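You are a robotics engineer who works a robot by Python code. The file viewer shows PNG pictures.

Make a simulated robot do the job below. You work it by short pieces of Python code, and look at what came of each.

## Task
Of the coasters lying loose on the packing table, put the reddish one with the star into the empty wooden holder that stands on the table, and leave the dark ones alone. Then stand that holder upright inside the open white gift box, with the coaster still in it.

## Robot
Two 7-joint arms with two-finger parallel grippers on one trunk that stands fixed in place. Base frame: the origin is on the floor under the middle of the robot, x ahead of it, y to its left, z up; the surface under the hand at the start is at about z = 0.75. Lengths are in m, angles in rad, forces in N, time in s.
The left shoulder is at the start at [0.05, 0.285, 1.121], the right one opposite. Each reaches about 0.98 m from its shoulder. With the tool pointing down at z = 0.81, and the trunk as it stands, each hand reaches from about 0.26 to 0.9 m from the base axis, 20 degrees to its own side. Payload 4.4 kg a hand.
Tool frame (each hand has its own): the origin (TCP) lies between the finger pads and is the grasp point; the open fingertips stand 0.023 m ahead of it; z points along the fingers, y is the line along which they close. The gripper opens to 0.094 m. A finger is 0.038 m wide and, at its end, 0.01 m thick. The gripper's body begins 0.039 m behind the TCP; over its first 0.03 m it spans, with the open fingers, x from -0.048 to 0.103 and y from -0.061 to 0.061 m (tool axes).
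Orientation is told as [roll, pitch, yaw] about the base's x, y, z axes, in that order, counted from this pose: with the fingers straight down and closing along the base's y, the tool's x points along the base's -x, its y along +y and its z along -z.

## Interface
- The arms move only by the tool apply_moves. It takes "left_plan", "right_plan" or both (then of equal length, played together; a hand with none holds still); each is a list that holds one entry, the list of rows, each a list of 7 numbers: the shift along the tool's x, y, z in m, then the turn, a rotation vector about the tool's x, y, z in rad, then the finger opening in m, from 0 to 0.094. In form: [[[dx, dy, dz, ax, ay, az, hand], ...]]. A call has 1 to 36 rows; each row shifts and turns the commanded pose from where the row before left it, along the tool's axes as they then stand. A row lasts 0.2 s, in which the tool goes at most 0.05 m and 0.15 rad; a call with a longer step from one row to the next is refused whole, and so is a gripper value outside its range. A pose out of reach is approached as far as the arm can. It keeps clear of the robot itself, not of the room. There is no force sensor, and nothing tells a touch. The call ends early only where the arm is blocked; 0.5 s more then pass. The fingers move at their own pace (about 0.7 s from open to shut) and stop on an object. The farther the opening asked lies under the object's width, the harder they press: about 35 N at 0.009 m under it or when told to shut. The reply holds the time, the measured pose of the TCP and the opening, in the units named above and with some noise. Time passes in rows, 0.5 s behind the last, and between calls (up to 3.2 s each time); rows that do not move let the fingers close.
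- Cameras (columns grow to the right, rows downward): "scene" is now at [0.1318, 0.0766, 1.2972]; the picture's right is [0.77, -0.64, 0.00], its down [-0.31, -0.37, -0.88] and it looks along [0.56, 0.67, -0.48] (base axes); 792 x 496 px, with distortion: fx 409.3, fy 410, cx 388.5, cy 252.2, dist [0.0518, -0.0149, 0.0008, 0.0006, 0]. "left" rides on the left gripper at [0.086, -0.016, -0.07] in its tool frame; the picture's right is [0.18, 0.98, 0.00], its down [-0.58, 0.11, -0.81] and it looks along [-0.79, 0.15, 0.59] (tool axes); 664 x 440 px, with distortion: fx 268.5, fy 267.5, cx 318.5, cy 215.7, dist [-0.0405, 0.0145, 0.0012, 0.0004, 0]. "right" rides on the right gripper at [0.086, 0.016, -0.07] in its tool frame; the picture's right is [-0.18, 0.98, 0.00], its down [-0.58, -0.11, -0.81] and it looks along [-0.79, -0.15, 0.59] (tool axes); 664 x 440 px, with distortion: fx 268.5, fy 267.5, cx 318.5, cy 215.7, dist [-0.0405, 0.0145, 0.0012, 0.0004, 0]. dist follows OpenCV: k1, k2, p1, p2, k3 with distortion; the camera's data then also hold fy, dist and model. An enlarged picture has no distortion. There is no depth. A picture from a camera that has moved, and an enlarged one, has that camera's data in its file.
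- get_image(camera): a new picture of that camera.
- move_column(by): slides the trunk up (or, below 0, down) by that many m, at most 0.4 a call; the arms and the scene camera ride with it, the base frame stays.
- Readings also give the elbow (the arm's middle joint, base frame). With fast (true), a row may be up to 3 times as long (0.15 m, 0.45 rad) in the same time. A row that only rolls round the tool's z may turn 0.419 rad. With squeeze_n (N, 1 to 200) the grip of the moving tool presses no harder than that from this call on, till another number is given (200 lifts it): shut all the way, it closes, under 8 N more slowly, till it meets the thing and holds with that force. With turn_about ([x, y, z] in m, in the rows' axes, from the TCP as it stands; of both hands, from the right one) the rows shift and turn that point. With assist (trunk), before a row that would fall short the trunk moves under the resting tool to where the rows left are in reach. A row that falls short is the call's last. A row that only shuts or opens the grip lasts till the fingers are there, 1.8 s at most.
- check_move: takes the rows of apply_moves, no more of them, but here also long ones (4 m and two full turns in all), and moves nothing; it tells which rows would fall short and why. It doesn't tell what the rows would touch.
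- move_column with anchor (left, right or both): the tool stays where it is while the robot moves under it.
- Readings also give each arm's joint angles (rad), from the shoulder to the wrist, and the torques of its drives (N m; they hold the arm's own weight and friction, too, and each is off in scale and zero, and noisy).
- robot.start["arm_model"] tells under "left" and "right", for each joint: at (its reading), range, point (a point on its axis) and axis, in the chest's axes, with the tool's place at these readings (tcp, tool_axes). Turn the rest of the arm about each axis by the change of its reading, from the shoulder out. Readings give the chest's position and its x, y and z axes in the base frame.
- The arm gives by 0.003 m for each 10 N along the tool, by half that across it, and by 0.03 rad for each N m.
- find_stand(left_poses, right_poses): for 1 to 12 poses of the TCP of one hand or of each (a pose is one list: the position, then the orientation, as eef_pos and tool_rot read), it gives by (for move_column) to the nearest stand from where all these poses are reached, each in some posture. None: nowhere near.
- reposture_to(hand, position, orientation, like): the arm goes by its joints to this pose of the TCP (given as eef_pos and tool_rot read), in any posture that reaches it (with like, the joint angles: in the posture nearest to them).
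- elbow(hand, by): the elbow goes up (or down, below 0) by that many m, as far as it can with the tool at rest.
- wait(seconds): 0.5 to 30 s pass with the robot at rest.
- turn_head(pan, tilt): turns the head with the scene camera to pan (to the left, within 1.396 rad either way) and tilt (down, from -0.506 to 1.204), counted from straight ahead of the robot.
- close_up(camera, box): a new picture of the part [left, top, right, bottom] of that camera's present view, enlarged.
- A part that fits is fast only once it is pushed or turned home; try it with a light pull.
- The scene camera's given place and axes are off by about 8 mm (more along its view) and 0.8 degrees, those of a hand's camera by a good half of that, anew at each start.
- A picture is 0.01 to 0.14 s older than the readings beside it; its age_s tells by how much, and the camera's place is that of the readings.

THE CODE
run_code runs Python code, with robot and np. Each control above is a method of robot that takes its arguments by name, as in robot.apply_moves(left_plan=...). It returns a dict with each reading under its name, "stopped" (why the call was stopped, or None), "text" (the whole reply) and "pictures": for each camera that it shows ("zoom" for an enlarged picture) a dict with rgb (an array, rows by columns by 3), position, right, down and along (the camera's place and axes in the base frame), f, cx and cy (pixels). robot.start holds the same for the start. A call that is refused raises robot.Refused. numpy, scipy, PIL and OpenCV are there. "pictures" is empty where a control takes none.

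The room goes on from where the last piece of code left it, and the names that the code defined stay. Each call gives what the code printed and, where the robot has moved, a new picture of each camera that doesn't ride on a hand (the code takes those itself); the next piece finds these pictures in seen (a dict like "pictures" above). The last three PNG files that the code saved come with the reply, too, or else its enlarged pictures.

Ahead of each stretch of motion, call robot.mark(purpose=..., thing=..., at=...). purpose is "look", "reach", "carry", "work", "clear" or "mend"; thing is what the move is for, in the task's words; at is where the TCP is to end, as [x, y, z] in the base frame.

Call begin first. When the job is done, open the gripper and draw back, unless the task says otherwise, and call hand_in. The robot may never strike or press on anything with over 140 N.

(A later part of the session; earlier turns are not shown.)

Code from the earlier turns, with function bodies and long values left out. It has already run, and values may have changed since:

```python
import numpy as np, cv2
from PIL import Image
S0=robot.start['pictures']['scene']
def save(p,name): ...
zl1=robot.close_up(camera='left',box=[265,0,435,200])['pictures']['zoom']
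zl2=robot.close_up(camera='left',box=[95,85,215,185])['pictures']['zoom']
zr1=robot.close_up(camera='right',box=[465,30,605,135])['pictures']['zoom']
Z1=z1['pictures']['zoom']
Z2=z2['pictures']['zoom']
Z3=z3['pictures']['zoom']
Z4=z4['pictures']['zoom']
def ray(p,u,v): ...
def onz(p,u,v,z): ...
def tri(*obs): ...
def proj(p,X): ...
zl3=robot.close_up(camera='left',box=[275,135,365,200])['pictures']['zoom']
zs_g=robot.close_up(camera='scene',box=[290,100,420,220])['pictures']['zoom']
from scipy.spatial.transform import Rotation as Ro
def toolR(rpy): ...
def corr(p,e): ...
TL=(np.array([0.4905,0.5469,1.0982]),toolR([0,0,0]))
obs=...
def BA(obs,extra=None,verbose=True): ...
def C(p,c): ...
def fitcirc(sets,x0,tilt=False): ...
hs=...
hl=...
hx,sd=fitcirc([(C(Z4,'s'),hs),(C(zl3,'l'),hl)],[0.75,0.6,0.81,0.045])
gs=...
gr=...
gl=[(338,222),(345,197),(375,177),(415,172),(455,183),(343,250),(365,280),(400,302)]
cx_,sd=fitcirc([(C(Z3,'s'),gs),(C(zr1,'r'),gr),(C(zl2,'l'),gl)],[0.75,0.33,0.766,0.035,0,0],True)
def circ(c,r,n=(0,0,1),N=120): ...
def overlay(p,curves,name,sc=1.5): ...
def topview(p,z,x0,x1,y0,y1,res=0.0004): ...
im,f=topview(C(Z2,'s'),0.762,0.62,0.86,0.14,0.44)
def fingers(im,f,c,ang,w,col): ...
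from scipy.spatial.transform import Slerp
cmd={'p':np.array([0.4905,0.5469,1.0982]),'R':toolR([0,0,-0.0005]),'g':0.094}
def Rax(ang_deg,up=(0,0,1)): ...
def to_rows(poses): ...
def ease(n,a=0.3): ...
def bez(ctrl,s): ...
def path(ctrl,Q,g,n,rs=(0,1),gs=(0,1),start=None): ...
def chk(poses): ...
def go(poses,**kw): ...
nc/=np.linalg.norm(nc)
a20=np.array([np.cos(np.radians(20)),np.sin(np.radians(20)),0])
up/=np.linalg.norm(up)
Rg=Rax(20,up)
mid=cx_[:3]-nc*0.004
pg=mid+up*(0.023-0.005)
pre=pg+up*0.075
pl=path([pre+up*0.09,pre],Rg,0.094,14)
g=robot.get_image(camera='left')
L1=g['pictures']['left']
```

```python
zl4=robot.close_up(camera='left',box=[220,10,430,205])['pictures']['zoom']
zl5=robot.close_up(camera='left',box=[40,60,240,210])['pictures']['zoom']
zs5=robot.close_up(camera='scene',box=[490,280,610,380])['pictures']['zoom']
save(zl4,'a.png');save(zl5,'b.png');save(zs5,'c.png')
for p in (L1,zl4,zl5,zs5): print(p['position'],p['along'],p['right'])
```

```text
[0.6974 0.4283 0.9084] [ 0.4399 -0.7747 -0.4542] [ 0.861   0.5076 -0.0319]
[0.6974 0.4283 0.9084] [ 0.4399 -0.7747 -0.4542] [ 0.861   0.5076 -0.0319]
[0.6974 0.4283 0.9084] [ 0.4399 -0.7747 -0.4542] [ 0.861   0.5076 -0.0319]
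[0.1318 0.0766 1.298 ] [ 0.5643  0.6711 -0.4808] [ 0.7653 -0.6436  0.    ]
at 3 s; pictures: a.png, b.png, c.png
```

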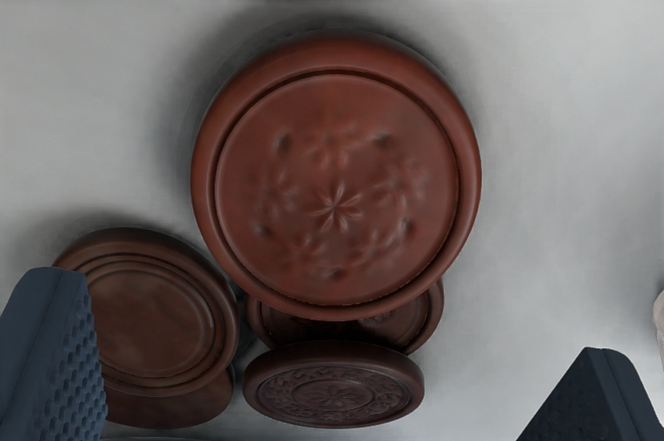

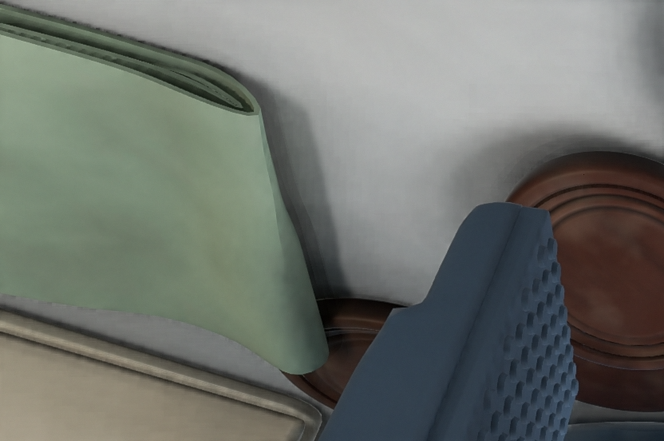

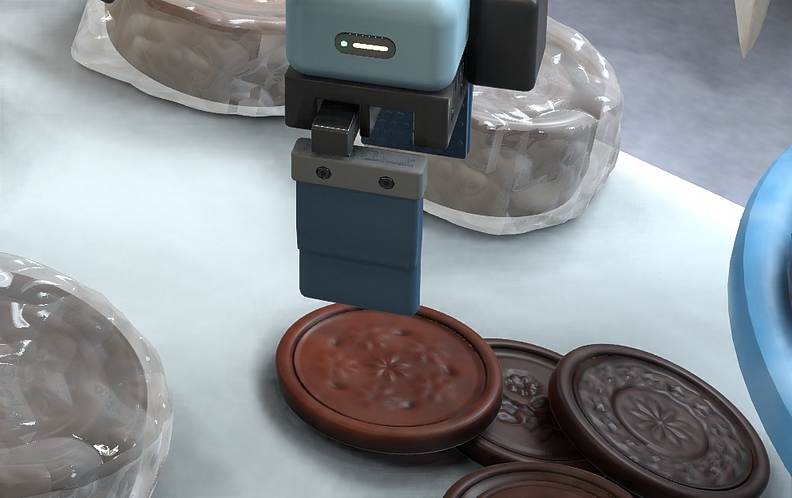

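```python
T1=(np.array([0.7443,0.3422,0.8546]),Rg)
obs['star']+= [('l',zl4,336,207,1.5),('s',zs5,387,367,2)]
obs['dk']=[('s',Z3,606,279,2),('l',zl2,263,298,3),('l',zl4,334,396,2)]
obs['cl1']+=[('l',zl5,259,113,4)]
for i,(a,b,c) in enumerate([((335,273),(342,216),(318,279)),((406,227),(281,167),(378,287)),((382,140),(199,180),(454,217)),((283,142),(203,235),(441,161)),((263,231),(288,258),(353,201))]):
    obs['d%d'%i]=[('l',zl4,*a,5),('s',Z3,*b,6),('r',zr1,*c,5)]
fb=[(TL,zs_g,1,522,297),(TL,zs_g,-1,569,286),(T1,zs5,1,323,172),(T1,zs5,-1,386,183)]
def extra(P,E):
    r=[]
    # finger bolts: common tool-frame point, solved linearly
    A=[];b=[]
    for T,p,sg,u,v in fb:
        o,d=ray(corr(p,E[0]),u,v);M=np.eye(3)-np.outer(d,d);A.append(M@T[1]@np.diag([sg,1,1]));b.append(M@(o-T[0]))
    A.append(np.array([[0,0.3,0]]));b.append(np.array([-0.3*0.062]))
    A=np.vstack(A);b=np.concatenate(b);x=np.linalg.lstsq(A,b,rcond=None)[0];extra.x=x
    r+=list((A@x-b)/0.0006)
    for t,u,v in [((0.019,-0.057,0.023),299,297),((-0.019,-0.057,0.023),419,316)]:
        r+=list((proj(corr(zs5,E[0]),T1[0]+T1[1]@np.array(t))[0]-[u,v])/4)
    return r
E,P,s=BA(obs,extra);print(extra.x)
g4=[(216,190),(224,140),(255,98),(295,76),(335,70),(380,78),(420,102),(448,140),(459,190),(448,240),(415,280),(375,300),(335,305),(290,297),(250,273),(224,233)]
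cx_,sd=fitcirc([(C(Z3,'s'),gs),(C(zr1,'r'),gr),(C(zl2,'l'),gl),(C(zl4,'l'),g4)],cx_,True);print('groove',cx_,sd)
nc=np.array([cx_[4],cx_[5],1]);nc/=np.linalg.norm(nc)
cur=[circ(cx_[:3],cx_[3],nc),circ(cx_[:3]-nc*0.001,0.0395,nc),circ(cx_[:3]-nc*0.006,0.0395,nc)]
overlay(C(Z3,'s'),cur,'o1.png');overlay(C(zl4,'l'),cur,'o2.png');overlay(C(zr1,'r'),cur,'o3.png')
```

```text
cost 15.50274862171864 199 max 2.0412681023626456
[[ 0.0042  0.002  -0.0027  0.011   0.0089 -0.0042]
 [-0.0029 -0.0048  0.0005 -0.0006  0.0031 -0.0017]
 [-0.0013  0.0028  0.0061 -0.0029 -0.0035  0.0004]]
[ 0.0261  0.039   0.0214 -0.0479]
star [0.7534 0.3294 0.7635] [0.0006 0.0006 0.001 ]
bf [0.5174 0.5216 0.8594] [0.0009 0.0008 0.0011]
bl [0.5088 0.6591 0.8594] [0.0012 0.0012 0.0012]
bb [0.6415 0.6663 0.8594] [0.0016 0.0015 0.0013]
br [0.6504 0.5295 0.8592] [0.0011 0.0008 0.0012]
bf0 [0.5172 0.5217 0.7505] [0.001  0.0009 0.0016]
bl0 [0.5084 0.659  0.7505] [0.0013 0.0013 0.0016]
cA [0.4754 0.7825 0.7535] [0.0016 0.002  0.0021]
cB [0.4654 0.8511 0.7536] [0.0018 0.0025 0.0022]
cC [0.5068 0.8605 0.7535] [0.0019 0.0026 0.0023]
cD [0.5288 0.7783 0.7535] [0.0017 0.002  0.0022]
cl1 [0.6349 0.2546 0.7594] [0.0007 0.0007 0.0012]
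cl2 [0.6454 0.1546 0.7687] [0.0035 0.002  0.0059]
cart [0.5473 0.6963 1.0018] [0.0045 0.0055 0.0044]
h1 [0.7931 0.5783 0.8124] [0.004  0.002  0.0035]
h2 [0.7763 0.5517 0.8117] [0.0036 0.0017 0.0032]
dk [0.803  0.2486 0.7638] [0.001  0.0008 0.0011]
d0 [0.7648 0.3111 0.7669] [0.0014 0.0012 0.0018]
d1 [0.7738 0.3355 0.7645] [0.0014 0.0011 0.0018]
d2 [0.7537 0.3511 0.7606] [0.0012 0.0011 0.0018]
d3 [0.7325 0.3369 0.7604] [0.0011 0.0011 0.0017]
d4 [0.7389 0.3123 0.7647] [0.0012 0.0011 0.0017]
[ 0.01   -0.0625 -0.0331]
groove [ 0.7535  0.3292  0.7634  0.0342 -0.0887  0.1512] 0.0009458713860818372
at 3 s; pictures: o1.png, o2.png, o3.png
```

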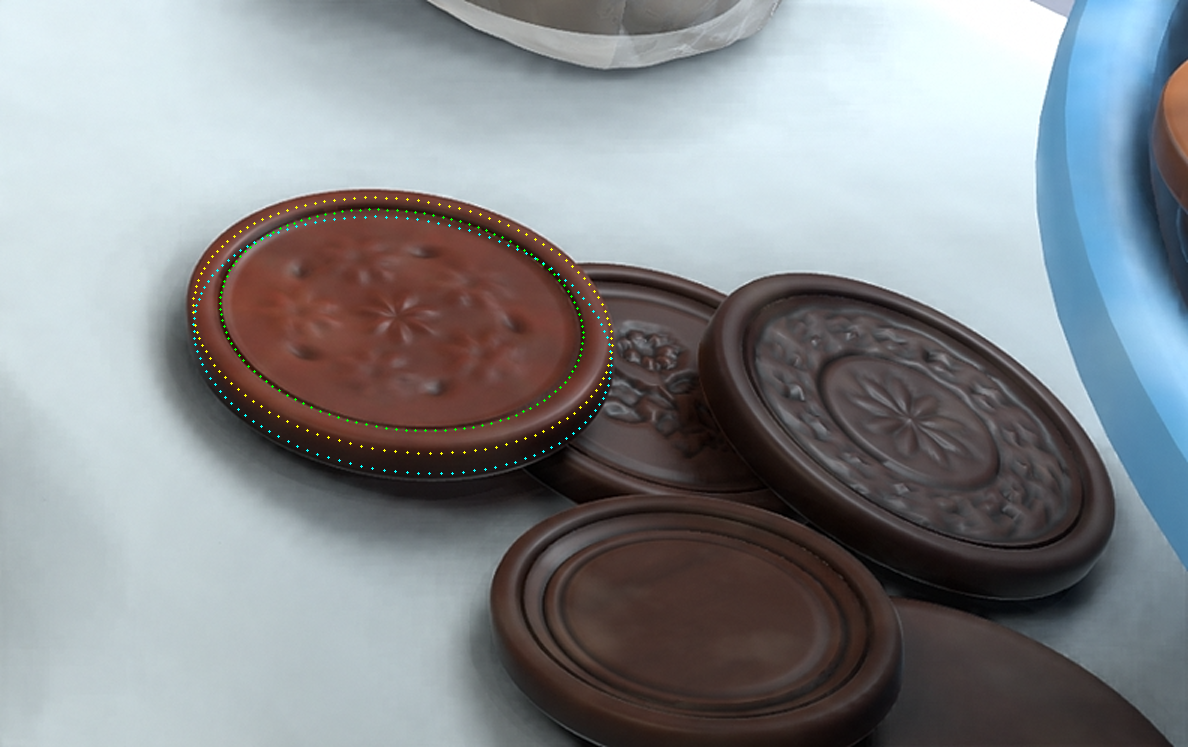

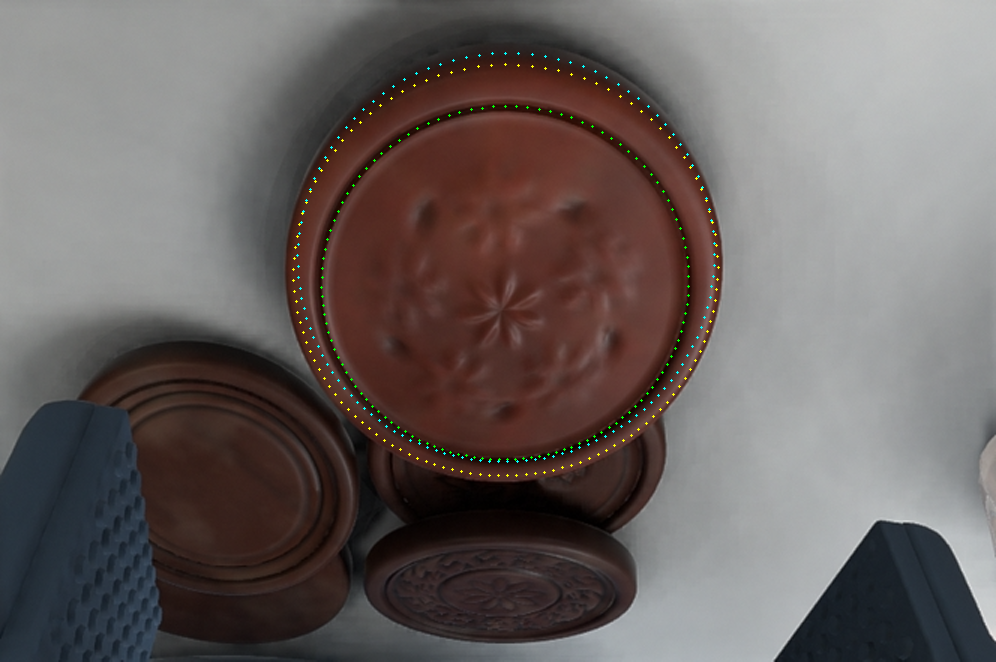

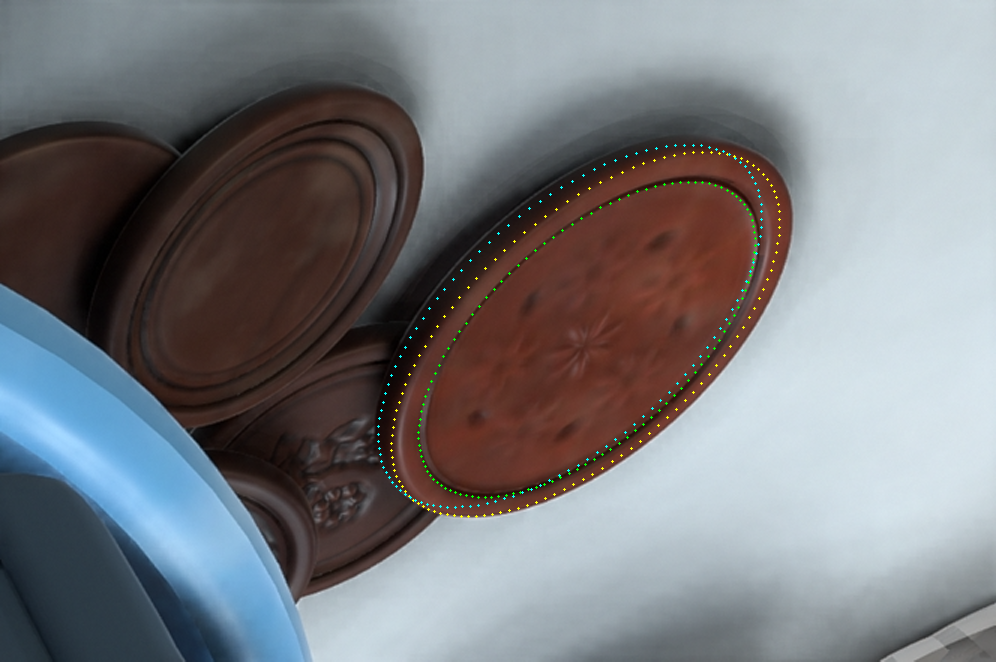

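```python
sm=fitcirc([(C(Z3,'s'),[(328,400),(345,365),(400,337),(470,332),(545,358),(590,400),(600,440)]),(C(zl2,'l'),[(84,110),(110,70),(165,58),(240,78),(290,130),(298,175),(270,212),(215,222),(140,198),(95,155)]),(C(zl4,'l'),[(100,230),(150,230),(205,258),(236,305),(234,350),(200,388),(140,399)])],[0.71,0.245,0.762,0.036,0,0],True)
print(sm)
mid=cx_[:3]-nc*0.003
pg=mid+up*(0.023-0.005)
for sy in (1,-1):
    for sx in (1,-1):
        c=pg+Rg@np.array([0.019*sx,0.057*sy,0.023]);print(c,'gap to small dark',(np.linalg.norm((c-sm[0][:3])[:2])-sm[0][3]).round(4))
gap=min(np.linalg.norm((pg+Rg@np.array([-0.019,y,0.023])-sm[0][:3])[:2])-sm[0][3] for y in (-0.047,-0.057))
assert gap>0.004
robot.mark(purpose='reach',thing='reddish coaster with the star',at=[float(x) for x in pg])
pl=path([pg+up*0.045,pg+up*0.03,pg],Rg,0.094,6)
r2=go(pl)
L2=robot.get_image(camera='left')['pictures']['left'];save(L2,'L2.png')
zs6=robot.close_up(camera='scene',box=[500,305,620,405])['pictures']['zoom'];save(zs6,'c.png')
```

```text
(array([ 0.7206,  0.2511,  0.764 ,  0.0345, -0.0968,  0.319 ]), np.float64(0.0007240106967175721))
[0.8012 0.3651 0.7524] gap to small dark 0.1051
[0.814  0.3299 0.7587] gap to small dark 0.0877
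[0.6941 0.3261 0.7524] gap to small dark 0.0451
[0.7069 0.2909 0.7587] gap to small dark 0.0076
stopped None t 5.1 pos [0.7524, 0.3338, 0.784] err [-0.0003  0.0022  0.0058] roterr [ 0.0075 -0.0099  0.0047] grip 0.0936
joints [1.054, 0.579, -1.042, 1.105, 1.201, -1.45, -0.813] torq [22.0, 4.26, 4.95, 3.14, 0.09, 0.24, 0.12] elbow [0.3706, 0.5003, 0.954] chest [-0.0017, 0.0002, 1.1205]
at 5 s; pictures: scene, L2.png, c.png
```

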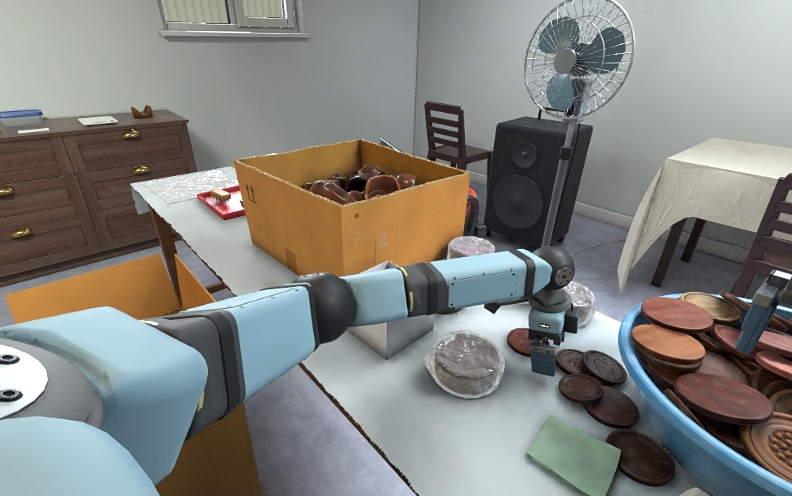

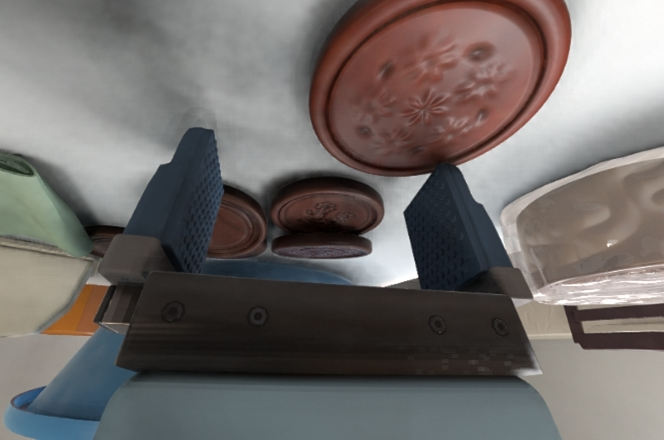

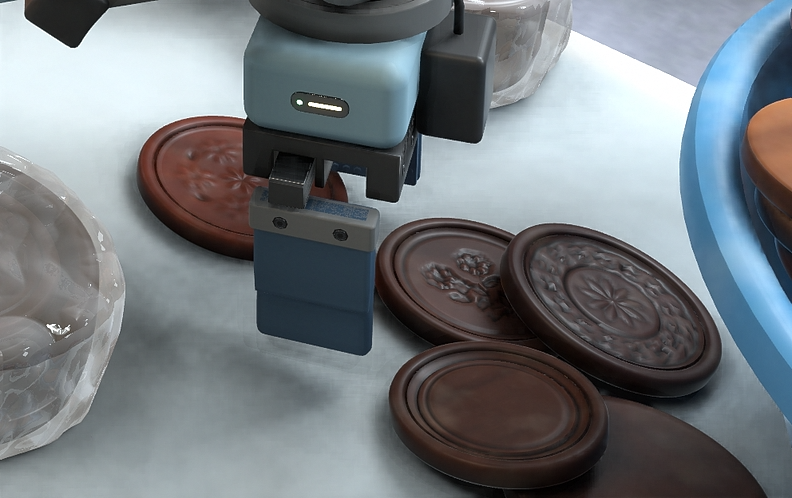

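```python
T2=(np.array(r2['left_eef_pos']),toolR(r2['left_tool_rot']))
def fing(T,w=0.094):
    out=[]
    for sy in (1,-1):
        for y in (w/2,w/2+0.01):
            out+= [T[0]+T[1]@np.array([x,sy*y,0.023]) for x in np.linspace(-.019,.019,12)]
        for x in (-.019,.019):
            out+= [T[0]+T[1]@np.array([x,sy*w/2,z]) for z in np.linspace(-.02,.023,12)]
    return np.array(out)
print(tri((C(L2,'l'),427,106),(C(zs6,'s'),243,181)))
zl6=robot.close_up(camera='left',box=[290,0,590,230])['pictures']['zoom']
zr6=robot.close_up(camera='right',box=[470,20,660,150])['pictures']['zoom']
overlay(C(L2,'l'),[fing(T2)],'o1.png');overlay(C(zs6,'s'),[fing(T2)],'o2.png');overlay(C(zr6,'r'),[fing(T2)],'o3.png')
```

```text
(array([0.7652, 0.3781, 0.7566]), [0.0004, 0.0004])
at 5 s; pictures: o1.png, o2.png, o3.png
```

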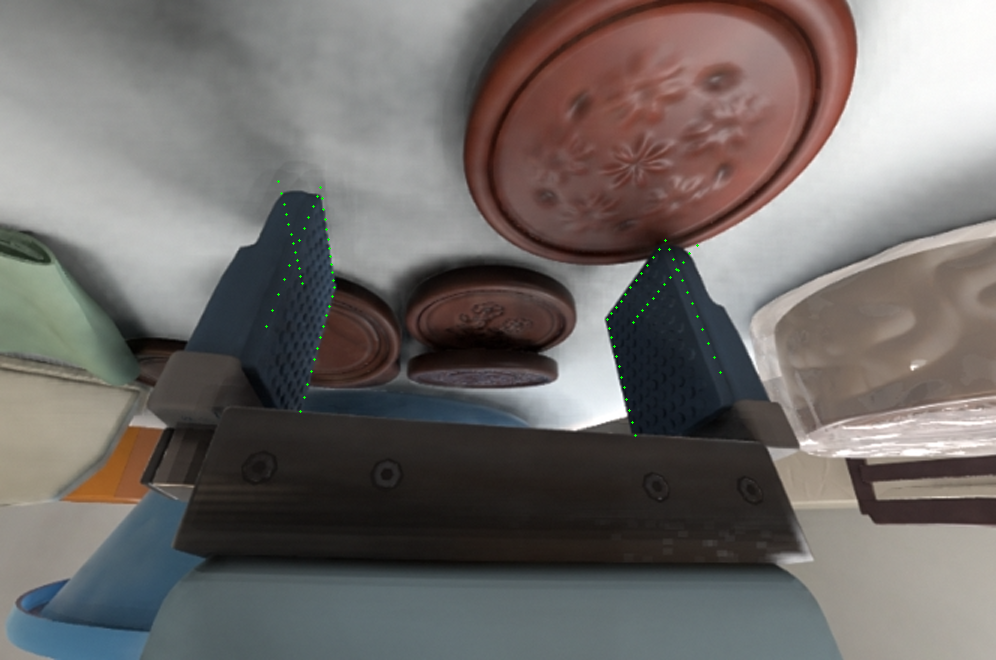

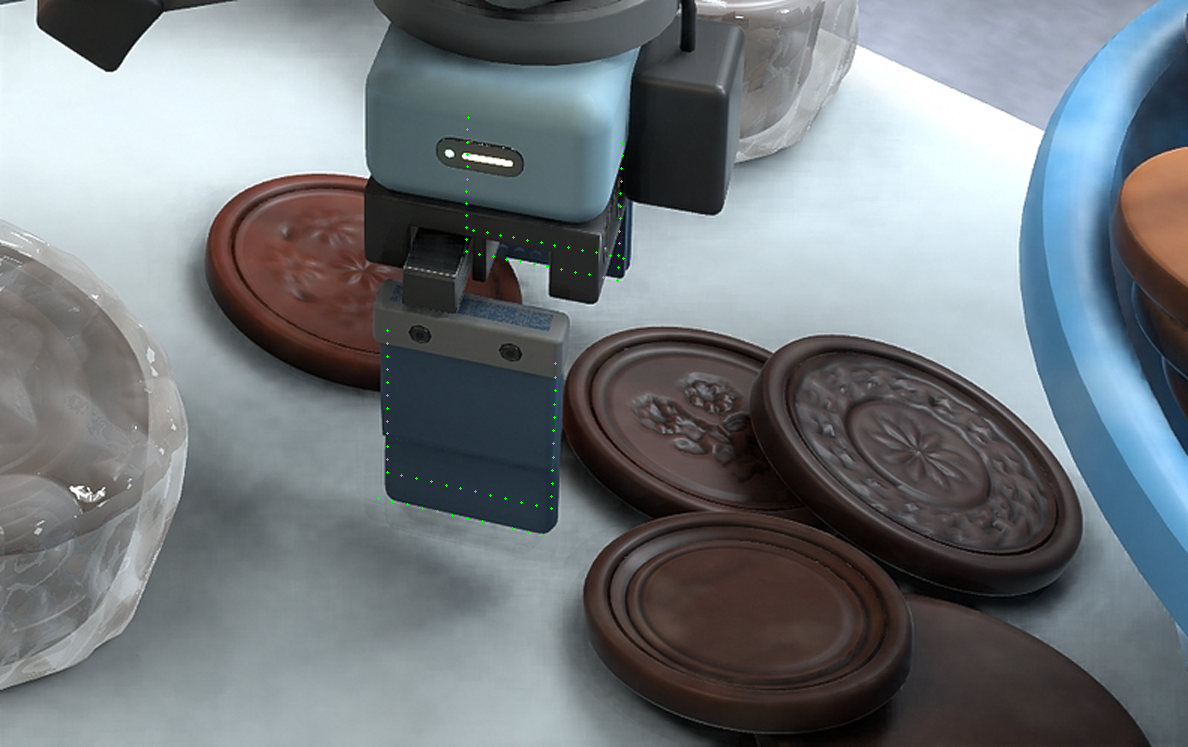

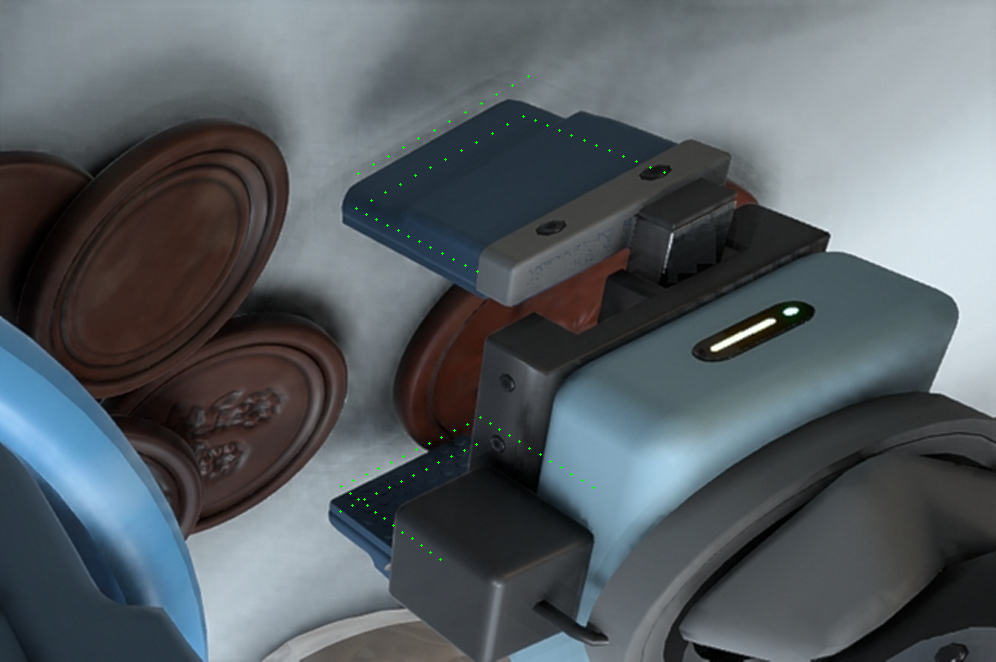

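```python
c2=np.array([0.7652,0.3781])
R45=Rax(45)
hov=np.array([c2[0],c2[1],0.75+0.023+0.024])
robot.mark(purpose='mend',thing='reddish coaster with the star',at=[float(c2[0]),float(c2[1]),0.774])
p0=cmd['p']
pl=path([p0+up*0.04,np.array([p0[0],p0[1]+0.005,0.82]),hov+[0,0,0.018],hov],R45,0.094,8,rs=(0.25,0.95))
for q,Q,g_ in pl: print(q, min((q+Q@np.array([sx*.019,sy*.052,.023]))[2] for sx in (1,-1) for sy in (1,-1)).round(4))
chk(pl)
r3=go(pl)
L3=robot.get_image(camera='left')['pictures']['left'];save(L3,'L3.png')
zl7=robot.close_up(camera='left',box=[170,20,490,270])['pictures']['zoom'];save(zl7,'a.png')
zs7=robot.close_up(camera='scene',box=[475,295,595,395])['pictures']['zoom'];save(zs7,'c.png')
```

```text
[0.7525 0.3322 0.7825] 0.7567
[0.7521 0.3339 0.7923] 0.7665
[0.7524 0.3374 0.8051] 0.7793
[0.7551 0.3466 0.8136] 0.7882
[0.7592 0.3591 0.8133] 0.7886
[0.7629 0.3708 0.8083] 0.7845
[0.7649 0.3772 0.8012] 0.7782
[0.7652 0.3781 0.797 ] 0.774
rows 8 max step 0.0132 0.108
every row is in reach
stopped None t 7.2 pos [0.7654, 0.3796, 0.7983] err [0.0002 0.0015 0.0013] roterr [-0.0021  0.0007  0.0034] grip 0.094
joints [1.124, 0.567, -1.075, 1.0, 1.131, -1.562, -0.442] torq [28.91, 4.03, 7.01, 3.7, -0.07, 0.14, 0.05] elbow [0.3827, 0.4945, 0.9709] chest [-0.0005, -0.0006, 1.1199]
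at 7 s; pictures: scene, L3.png, a.png, c.png
```

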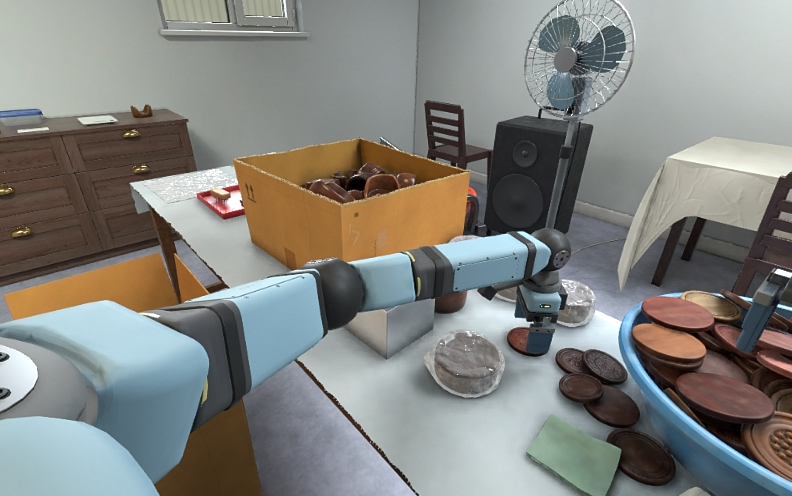

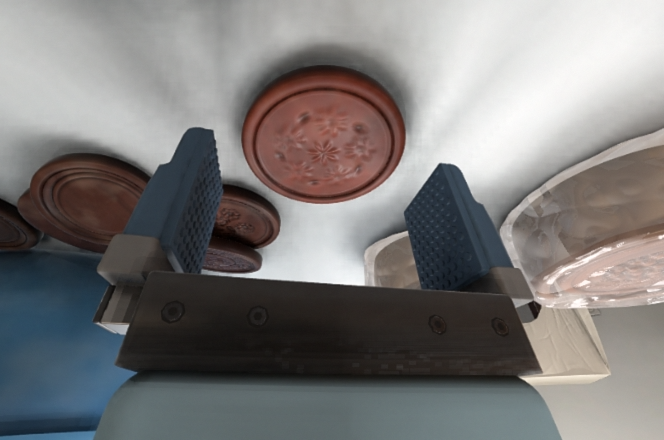

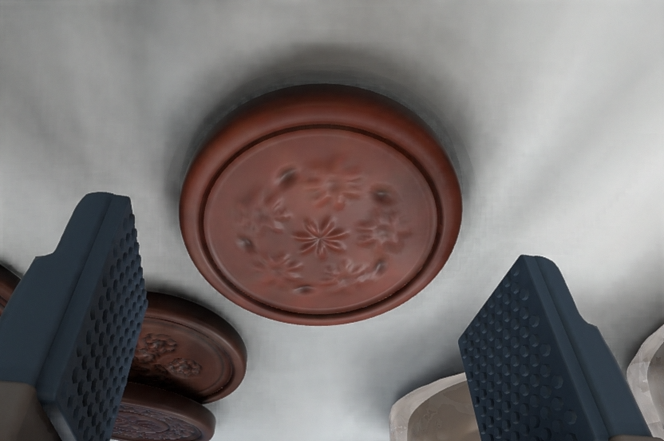

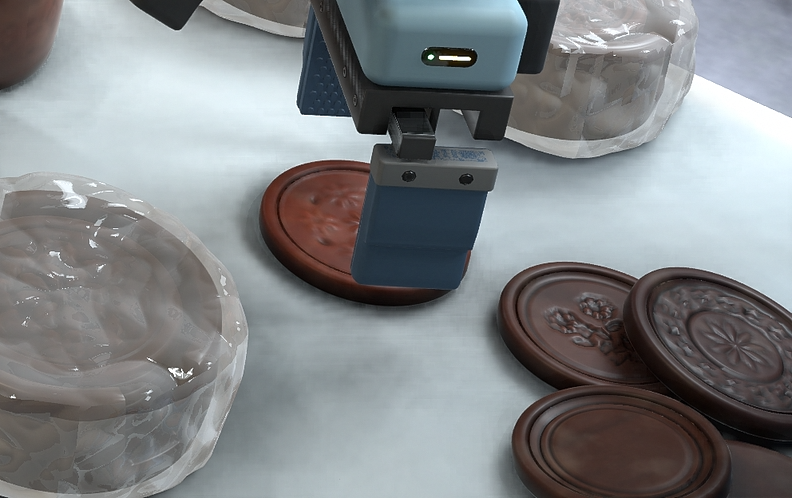

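```python
T3=(np.array(r3['left_eef_pos']),toolR(r3['left_tool_rot']))
g7=[(203,222),(213,183),(245,148),(285,130),(325,126),(370,135),(412,163),(438,200),(442,230),(428,265),(395,295),(355,311),(315,314),(270,305),(232,283),(210,254)]
gs7=[(277,208),(285,187),(310,173),(340,168),(283,230),(305,253),(335,268)]
x,sd=fitcirc([(C(zl7,'l'),g7),(C(zs7,'s'),gs7)],[0.765,0.378,0.757,0.034]);print(x,sd)
print('star',tri((C(L2,'l'),427,106),(C(zs6,'s'),243,181),(C(zl7,'l'),321,238)))
print('in tool',T3[1].T@(x[:3]-T3[0]))
# use nominal camera-in-tool pose for a noise-free relative measure
cur=[circ(x[:3],x[3]),circ(x[:3]-[0,0,0.001],0.0405),circ(x[:3]-[0,0,0.005],0.0405),fing(T3)]
overlay(C(zl7,'l'),cur,'o1.png');overlay(C(zs7,'s'),cur,'o2.png')
cfit=x
for i in range(4):
    g=robot.get_image(camera='left');print({k:v for k,v in g.items() if k!='pictures'},g['pictures']['left']['position'])
```

```text
[0.7656 0.3784 0.7579 0.0343] 0.00038239751855188294
star (array([0.7655, 0.3781, 0.7566]), [0.0006, 0.0002, 0.0004])
in tool [-0.001  -0.0006  0.0404]
{'stopped': None, 'text': 'taken', 'taken': ''} [0.6923 0.428  0.8674]
{'stopped': None, 'text': 'taken', 'taken': ''} [0.6923 0.428  0.8674]
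{'stopped': None, 'text': 'taken', 'taken': ''} [0.6923 0.428  0.8674]
{'stopped': None, 'text': 'taken', 'taken': ''} [0.6923 0.428  0.8674]
at 7 s; pictures: o1.png, o2.png
```

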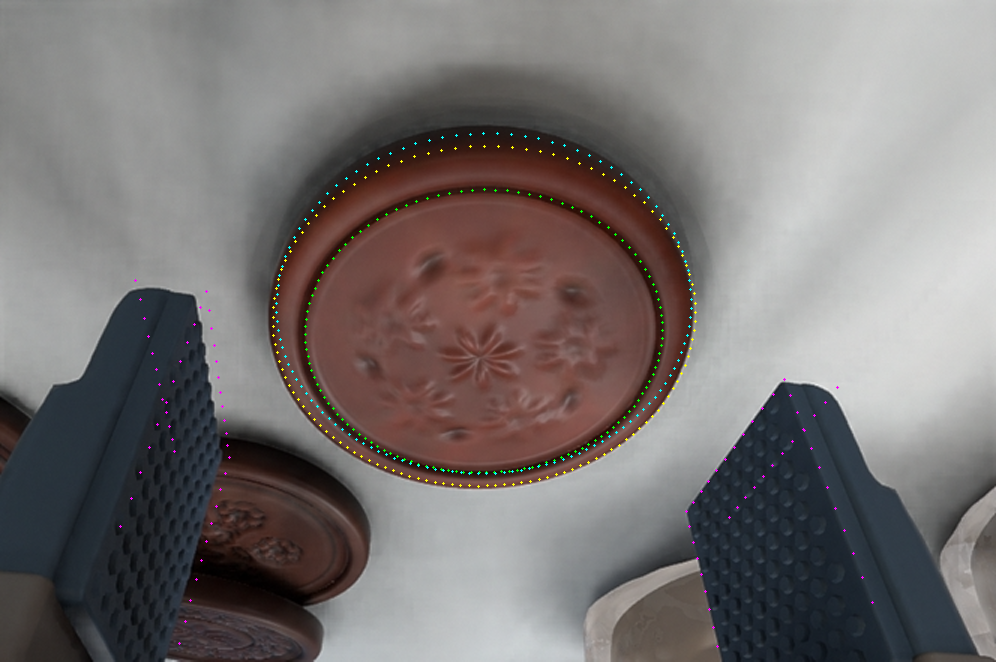

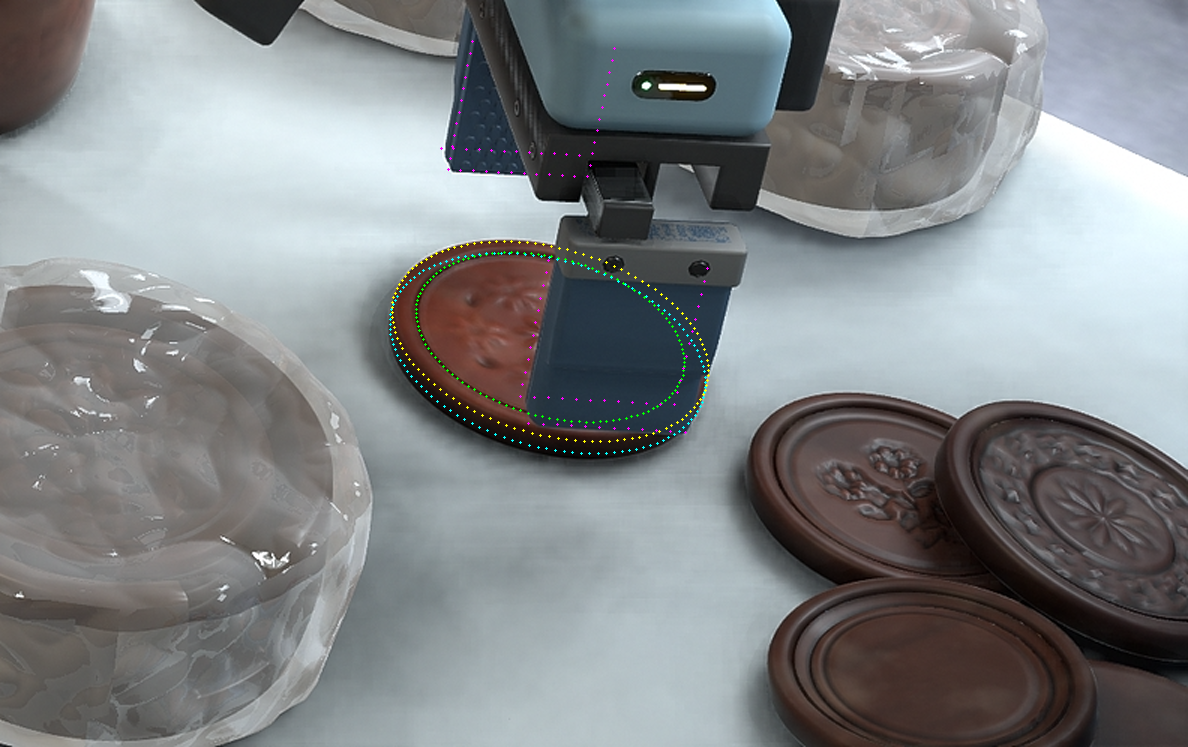

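```python
pg=np.array([0.7653,0.3777,0.7735])
robot.mark(purpose='reach',thing='reddish coaster with the star',at=[float(x) for x in pg])
r4=go(path([pg],R45,0.094,4))
L4=robot.get_image(camera='left')['pictures']['left'];save(L4,'L4.png')
```

```text
stopped None t 8.4 pos [0.7644, 0.3768, 0.774] err [-0.0009 -0.0009  0.0005] roterr [-0.0014 -0.0014  0.0034] grip 0.094
joints [1.1, 0.55, -1.079, 0.967, 1.119, -1.525, -0.456] torq [28.92, 4.63, 6.94, 4.03, -0.02, 0.09, 0.09] elbow [0.3817, 0.4898, 0.9646] chest [-0.0005, -0.0007, 1.1199]
at 8 s; pictures: scene, L4.png
```

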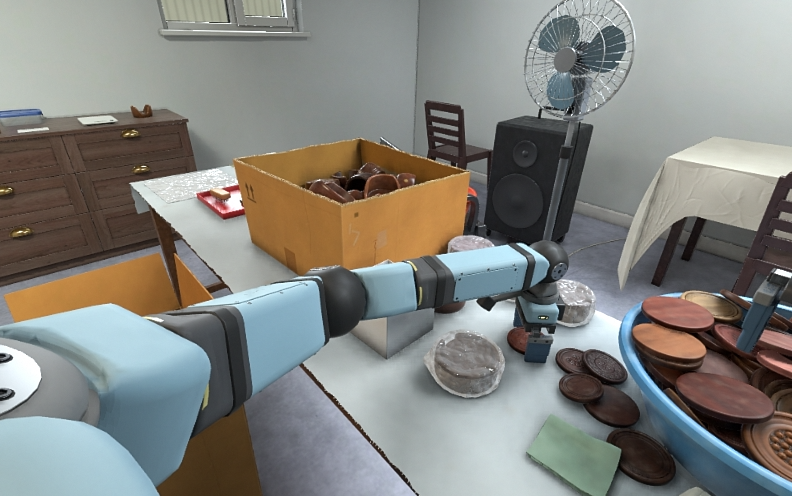

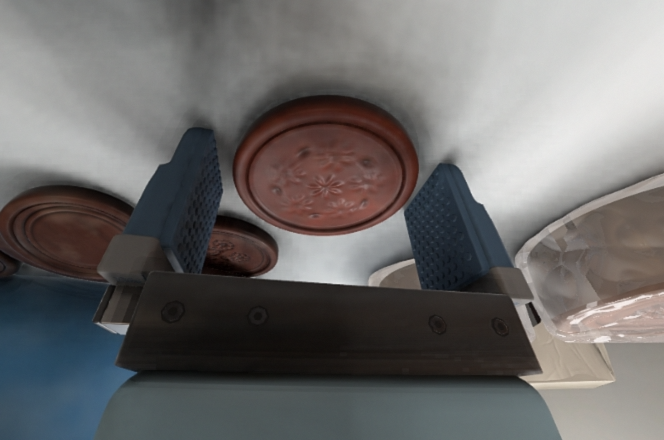

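```python
robot.mark(purpose='reach',thing='reddish coaster with the star',at=[float(x) for x in pg])
r5=go([(pg,R45,0.070)],squeeze_n=18)
L5=robot.get_image(camera='left')['pictures']['left'];save(L5,'L5.png')
hx,sd=fitcirc([(C(Z4,'s'),hs),(C(zl3,'l'),hl)],[0.75,0.6,0.81,0.045]);print('holder rim',hx,sd)
```

```text
stopped None t 9.6 pos [0.7659, 0.378, 0.774] err [0.0006 0.0003 0.0005] roterr [-0.0014 -0.0014  0.0034] grip 0.0803
joints [1.1, 0.55, -1.077, 0.969, 1.119, -1.527, -0.456] torq [29.37, 4.45, 6.84, 4.27, -0.02, 0.1, 0.09] elbow [0.3817, 0.4898, 0.9646] chest [-0.0005, -0.0007, 1.1199]
holder rim [0.7414 0.5889 0.8132 0.0509] 0.0005903558210600339
at 10 s; pictures: scene, L5.png
```

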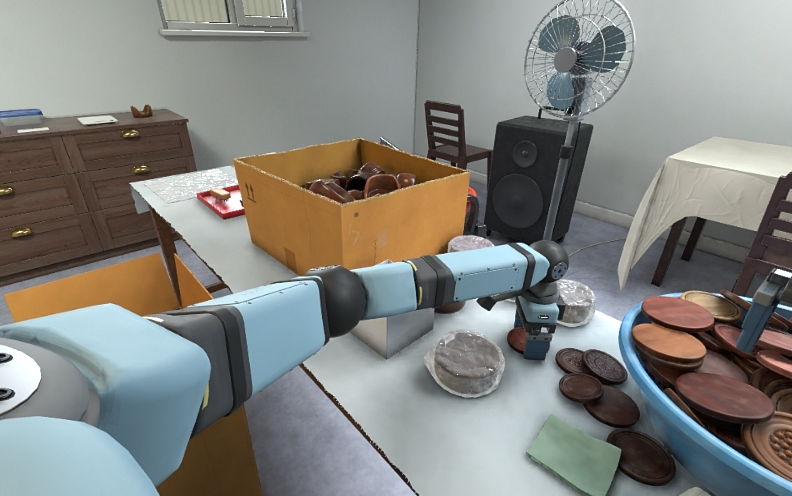

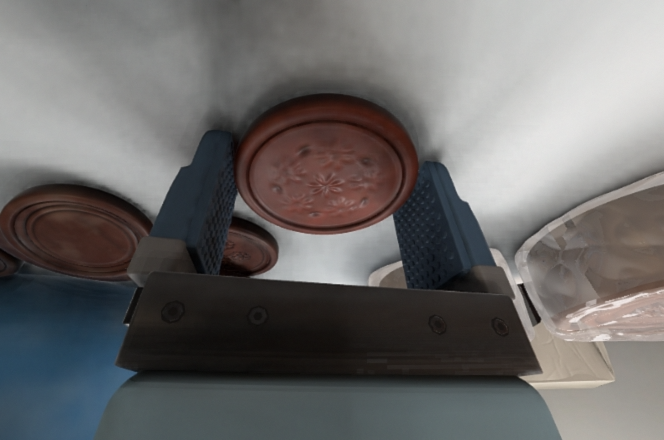

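```python
R60=Rax(60)
hovH=np.array([hx[0],hx[1],hx[2]+0.023+0.025])
robot.mark(purpose='carry',thing='reddish coaster with the star, into the wooden holder',at=[float(hx[0]),float(hx[1]),float(hx[2]+0.024)])
p0=cmd['p']
pl=path([p0+[0,0,0.11],p0+[-0.005,0.03,0.14],hovH+[0,-0.02,0.04],hovH],R60,0.070,14,rs=(0.15,0.9))
for q,Q,g_ in pl: print(q)
chk(pl)
r6=go(pl)
L6=robot.get_image(camera='left')['pictures']['left'];save(L6,'L6.png')
zl8=robot.close_up(camera='left',box=[170,0,490,260])['pictures']['zoom'];save(zl8,'a.png')
zs8=robot.close_up(camera='scene',box=[385,215,515,325])['pictures']['zoom'];save(zs8,'c.png')
```

```text
[0.7653 0.3777 0.7802]
[0.7652 0.3782 0.7936]
[0.765  0.38   0.8136]
[0.7641 0.386  0.8394]
[0.7623 0.3996 0.8637]
[0.7595 0.4214 0.881 ]
[0.7562 0.4476 0.8904]
[0.7529 0.4753 0.894 ]
[0.7497 0.5032 0.8937]
[0.7467 0.5308 0.8899]
[0.744  0.5563 0.8831]
[0.7423 0.5745 0.8748]
[0.7415 0.585  0.8666]
[0.7414 0.5889 0.8612]
rows 14 max step 0.0281 0.032
every row is in reach
stopped None t 12.9 pos [0.7416, 0.5889, 0.8606] err [ 0.0002  0.     -0.0006] roterr [ 0.0015 -0.0055 -0.0024] grip 0.0803
joints [1.189, 0.785, -1.005, 0.873, 1.18, -1.606, -0.524] torq [26.9, 7.0, 6.48, 4.15, -0.06, 0.16, 0.11] elbow [0.3398, 0.5689, 1.0163] chest [0.0002, 0.0006, 1.1209]
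at 13 s; pictures: scene, L6.png, a.png, c.png
```

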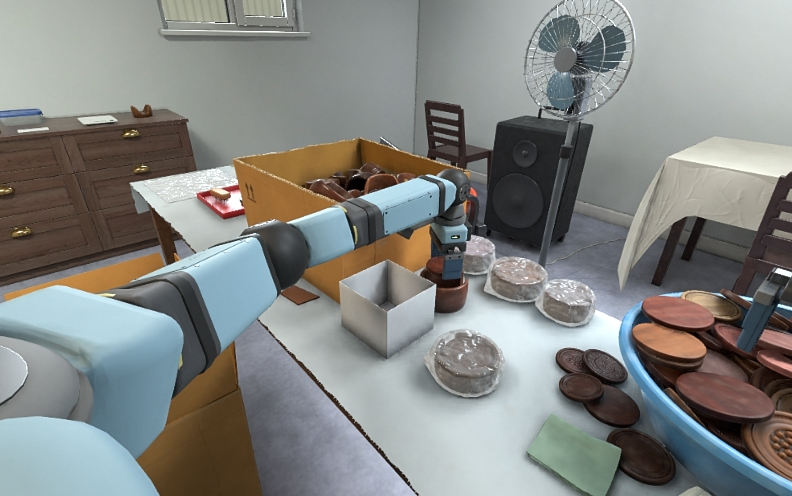

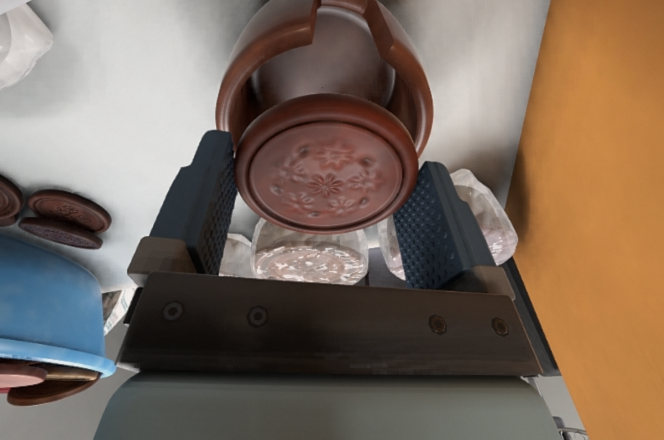

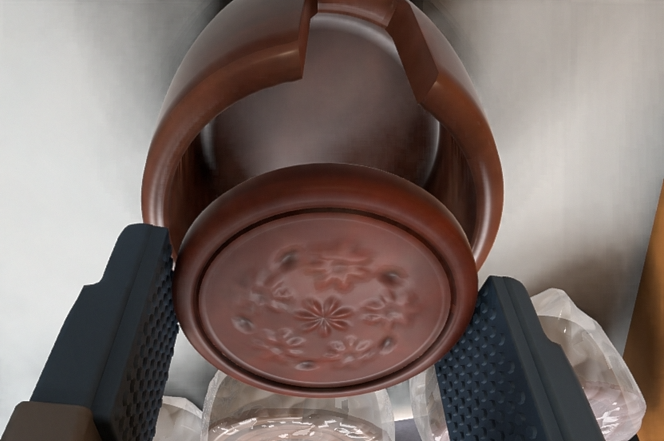

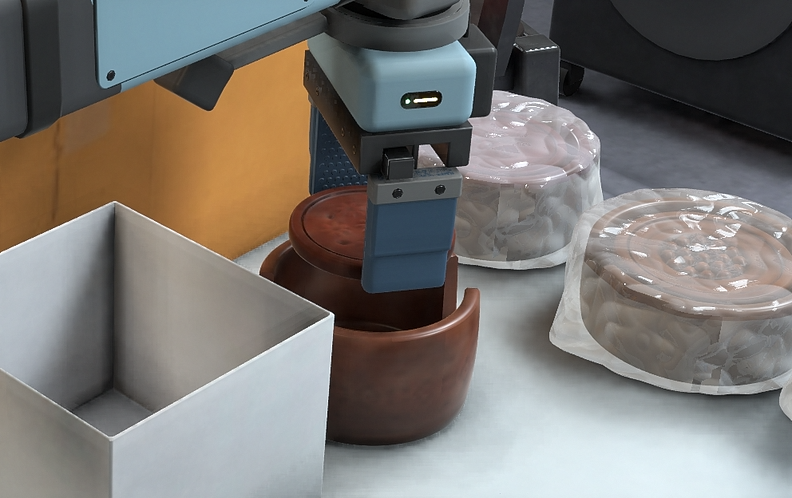

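```python
T6=(np.array(r6['left_eef_pos']),toolR(r6['left_tool_rot']))
H=hx[:3]
cur=[circ(H,hx[3]),circ(H-[0,0,0.002],0.0475),circ(H-[0,0,0.003],0.0545),circ([H[0],H[1],0.759],0.046),fing(T6,0.0803)]
overlay(C(zl8,'l'),cur,'o1.png');overlay(C(zs8,'s'),cur,'o2.png')
# lowest corner of the hand camera in tool frame from three scene views
def tri_tool(lst):
    A=np.zeros((3,3));b=np.zeros(3)
    for T,p,u,v in lst:
        o,d=ray(C(p,'s'),u,v);o=T[1].T@(o-T[0]);d=T[1].T@d;M=np.eye(3)-np.outer(d,d);A+=M;b+=M@o
    return np.linalg.solve(A,b)
print(tri_tool([(TL,zs_g,243,209),(T2,zs6,75,47),(T3,zs7,179,30),(T6,zs8,211,110)]))
print('rail corner',tri_tool([(TL,zs_g,455,274),(T2,zs6,244,173),(T3,zs7,359,134),(T6,zs8,363,173)]))
print('grey corner low',tri_tool([(TL,zs_g,494,318),(T2,zs6,250,228),(T3,zs7,376,183),(T6,zs8,373,204)]))
```

```text
[ 0.0898 -0.0274 -0.067 ]
rail corner [ 0.024  -0.0468 -0.0391]
grey corner low [ 0.0197 -0.0596 -0.0273]
at 13 s; pictures: o1.png, o2.png
```

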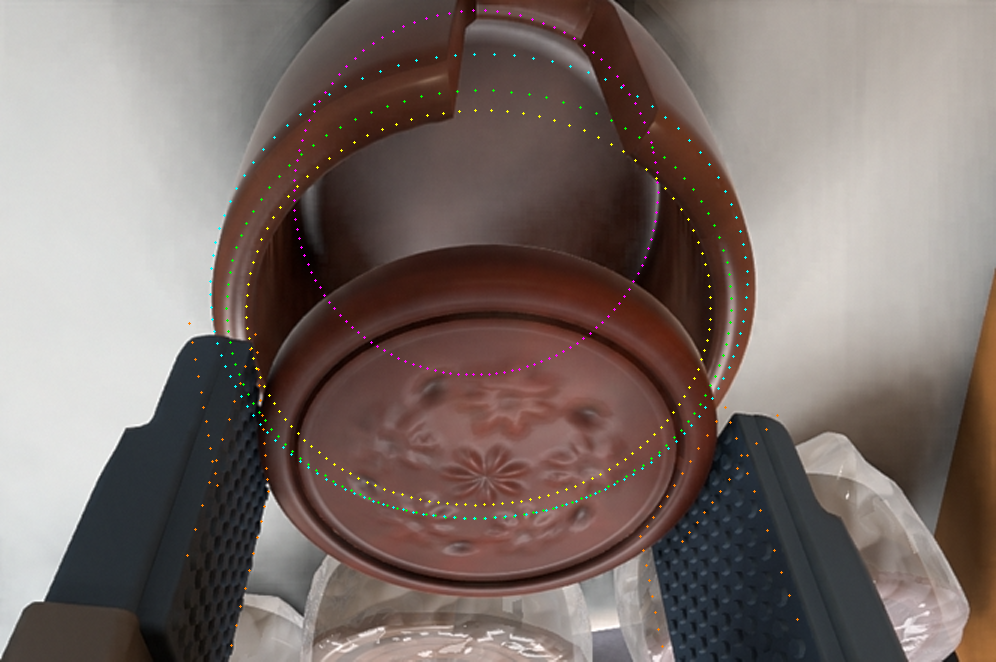

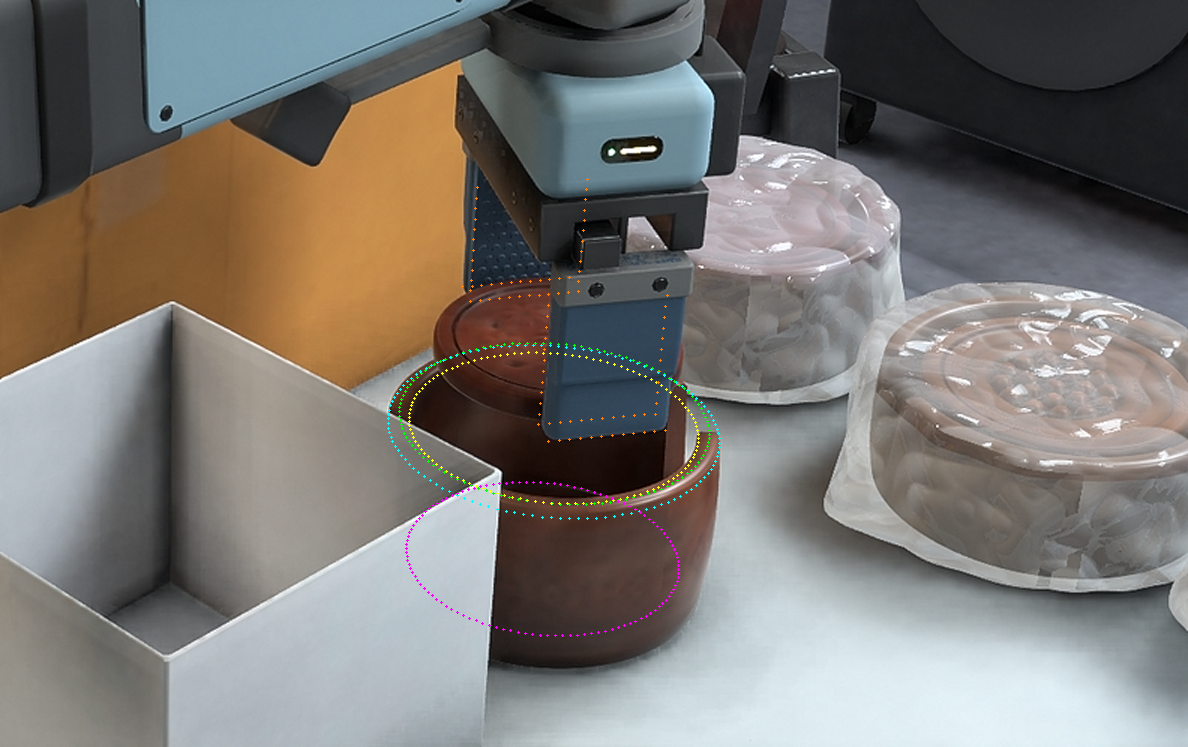

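```python
pr=np.array([hx[0]+0.0003,hx[1]+0.0003,hx[2]+0.023+0.001])
robot.mark(purpose='carry',thing='reddish coaster with the star, into the wooden holder',at=[float(x) for x in pr])
pl=path([pr],R60,0.070,4)
pl+= [(pr,R60,0.070),(pr,R60,0.070),(pr,R60,0.090)]
r7=go(pl)
L7=robot.get_image(camera='left')['pictures']['left'];save(L7,'L7.png')
zl9=robot.close_up(camera='left',box=[170,0,490,260])['pictures']['zoom'];save(zl9,'a.png')
zs9=robot.close_up(camera='scene',box=[385,215,515,325])['pictures']['zoom'];save(zs9,'c.png')
```

```text
stopped None t 14.5 pos [0.7408, 0.5889, 0.8371] err [-0.0009 -0.0003 -0.0001] roterr [-0.0032 -0.0016 -0.0014] grip 0.0904
joints [1.162, 0.771, -1.002, 0.841, 1.178, -1.576, -0.539] torq [27.01, 6.59, 6.49, 3.73, -0.04, 0.08, 0.08] elbow [0.3414, 0.5651, 1.0061] chest [0.0002, 0.0005, 1.1209]
at 15 s; pictures: scene, L7.png, a.png, c.png
```

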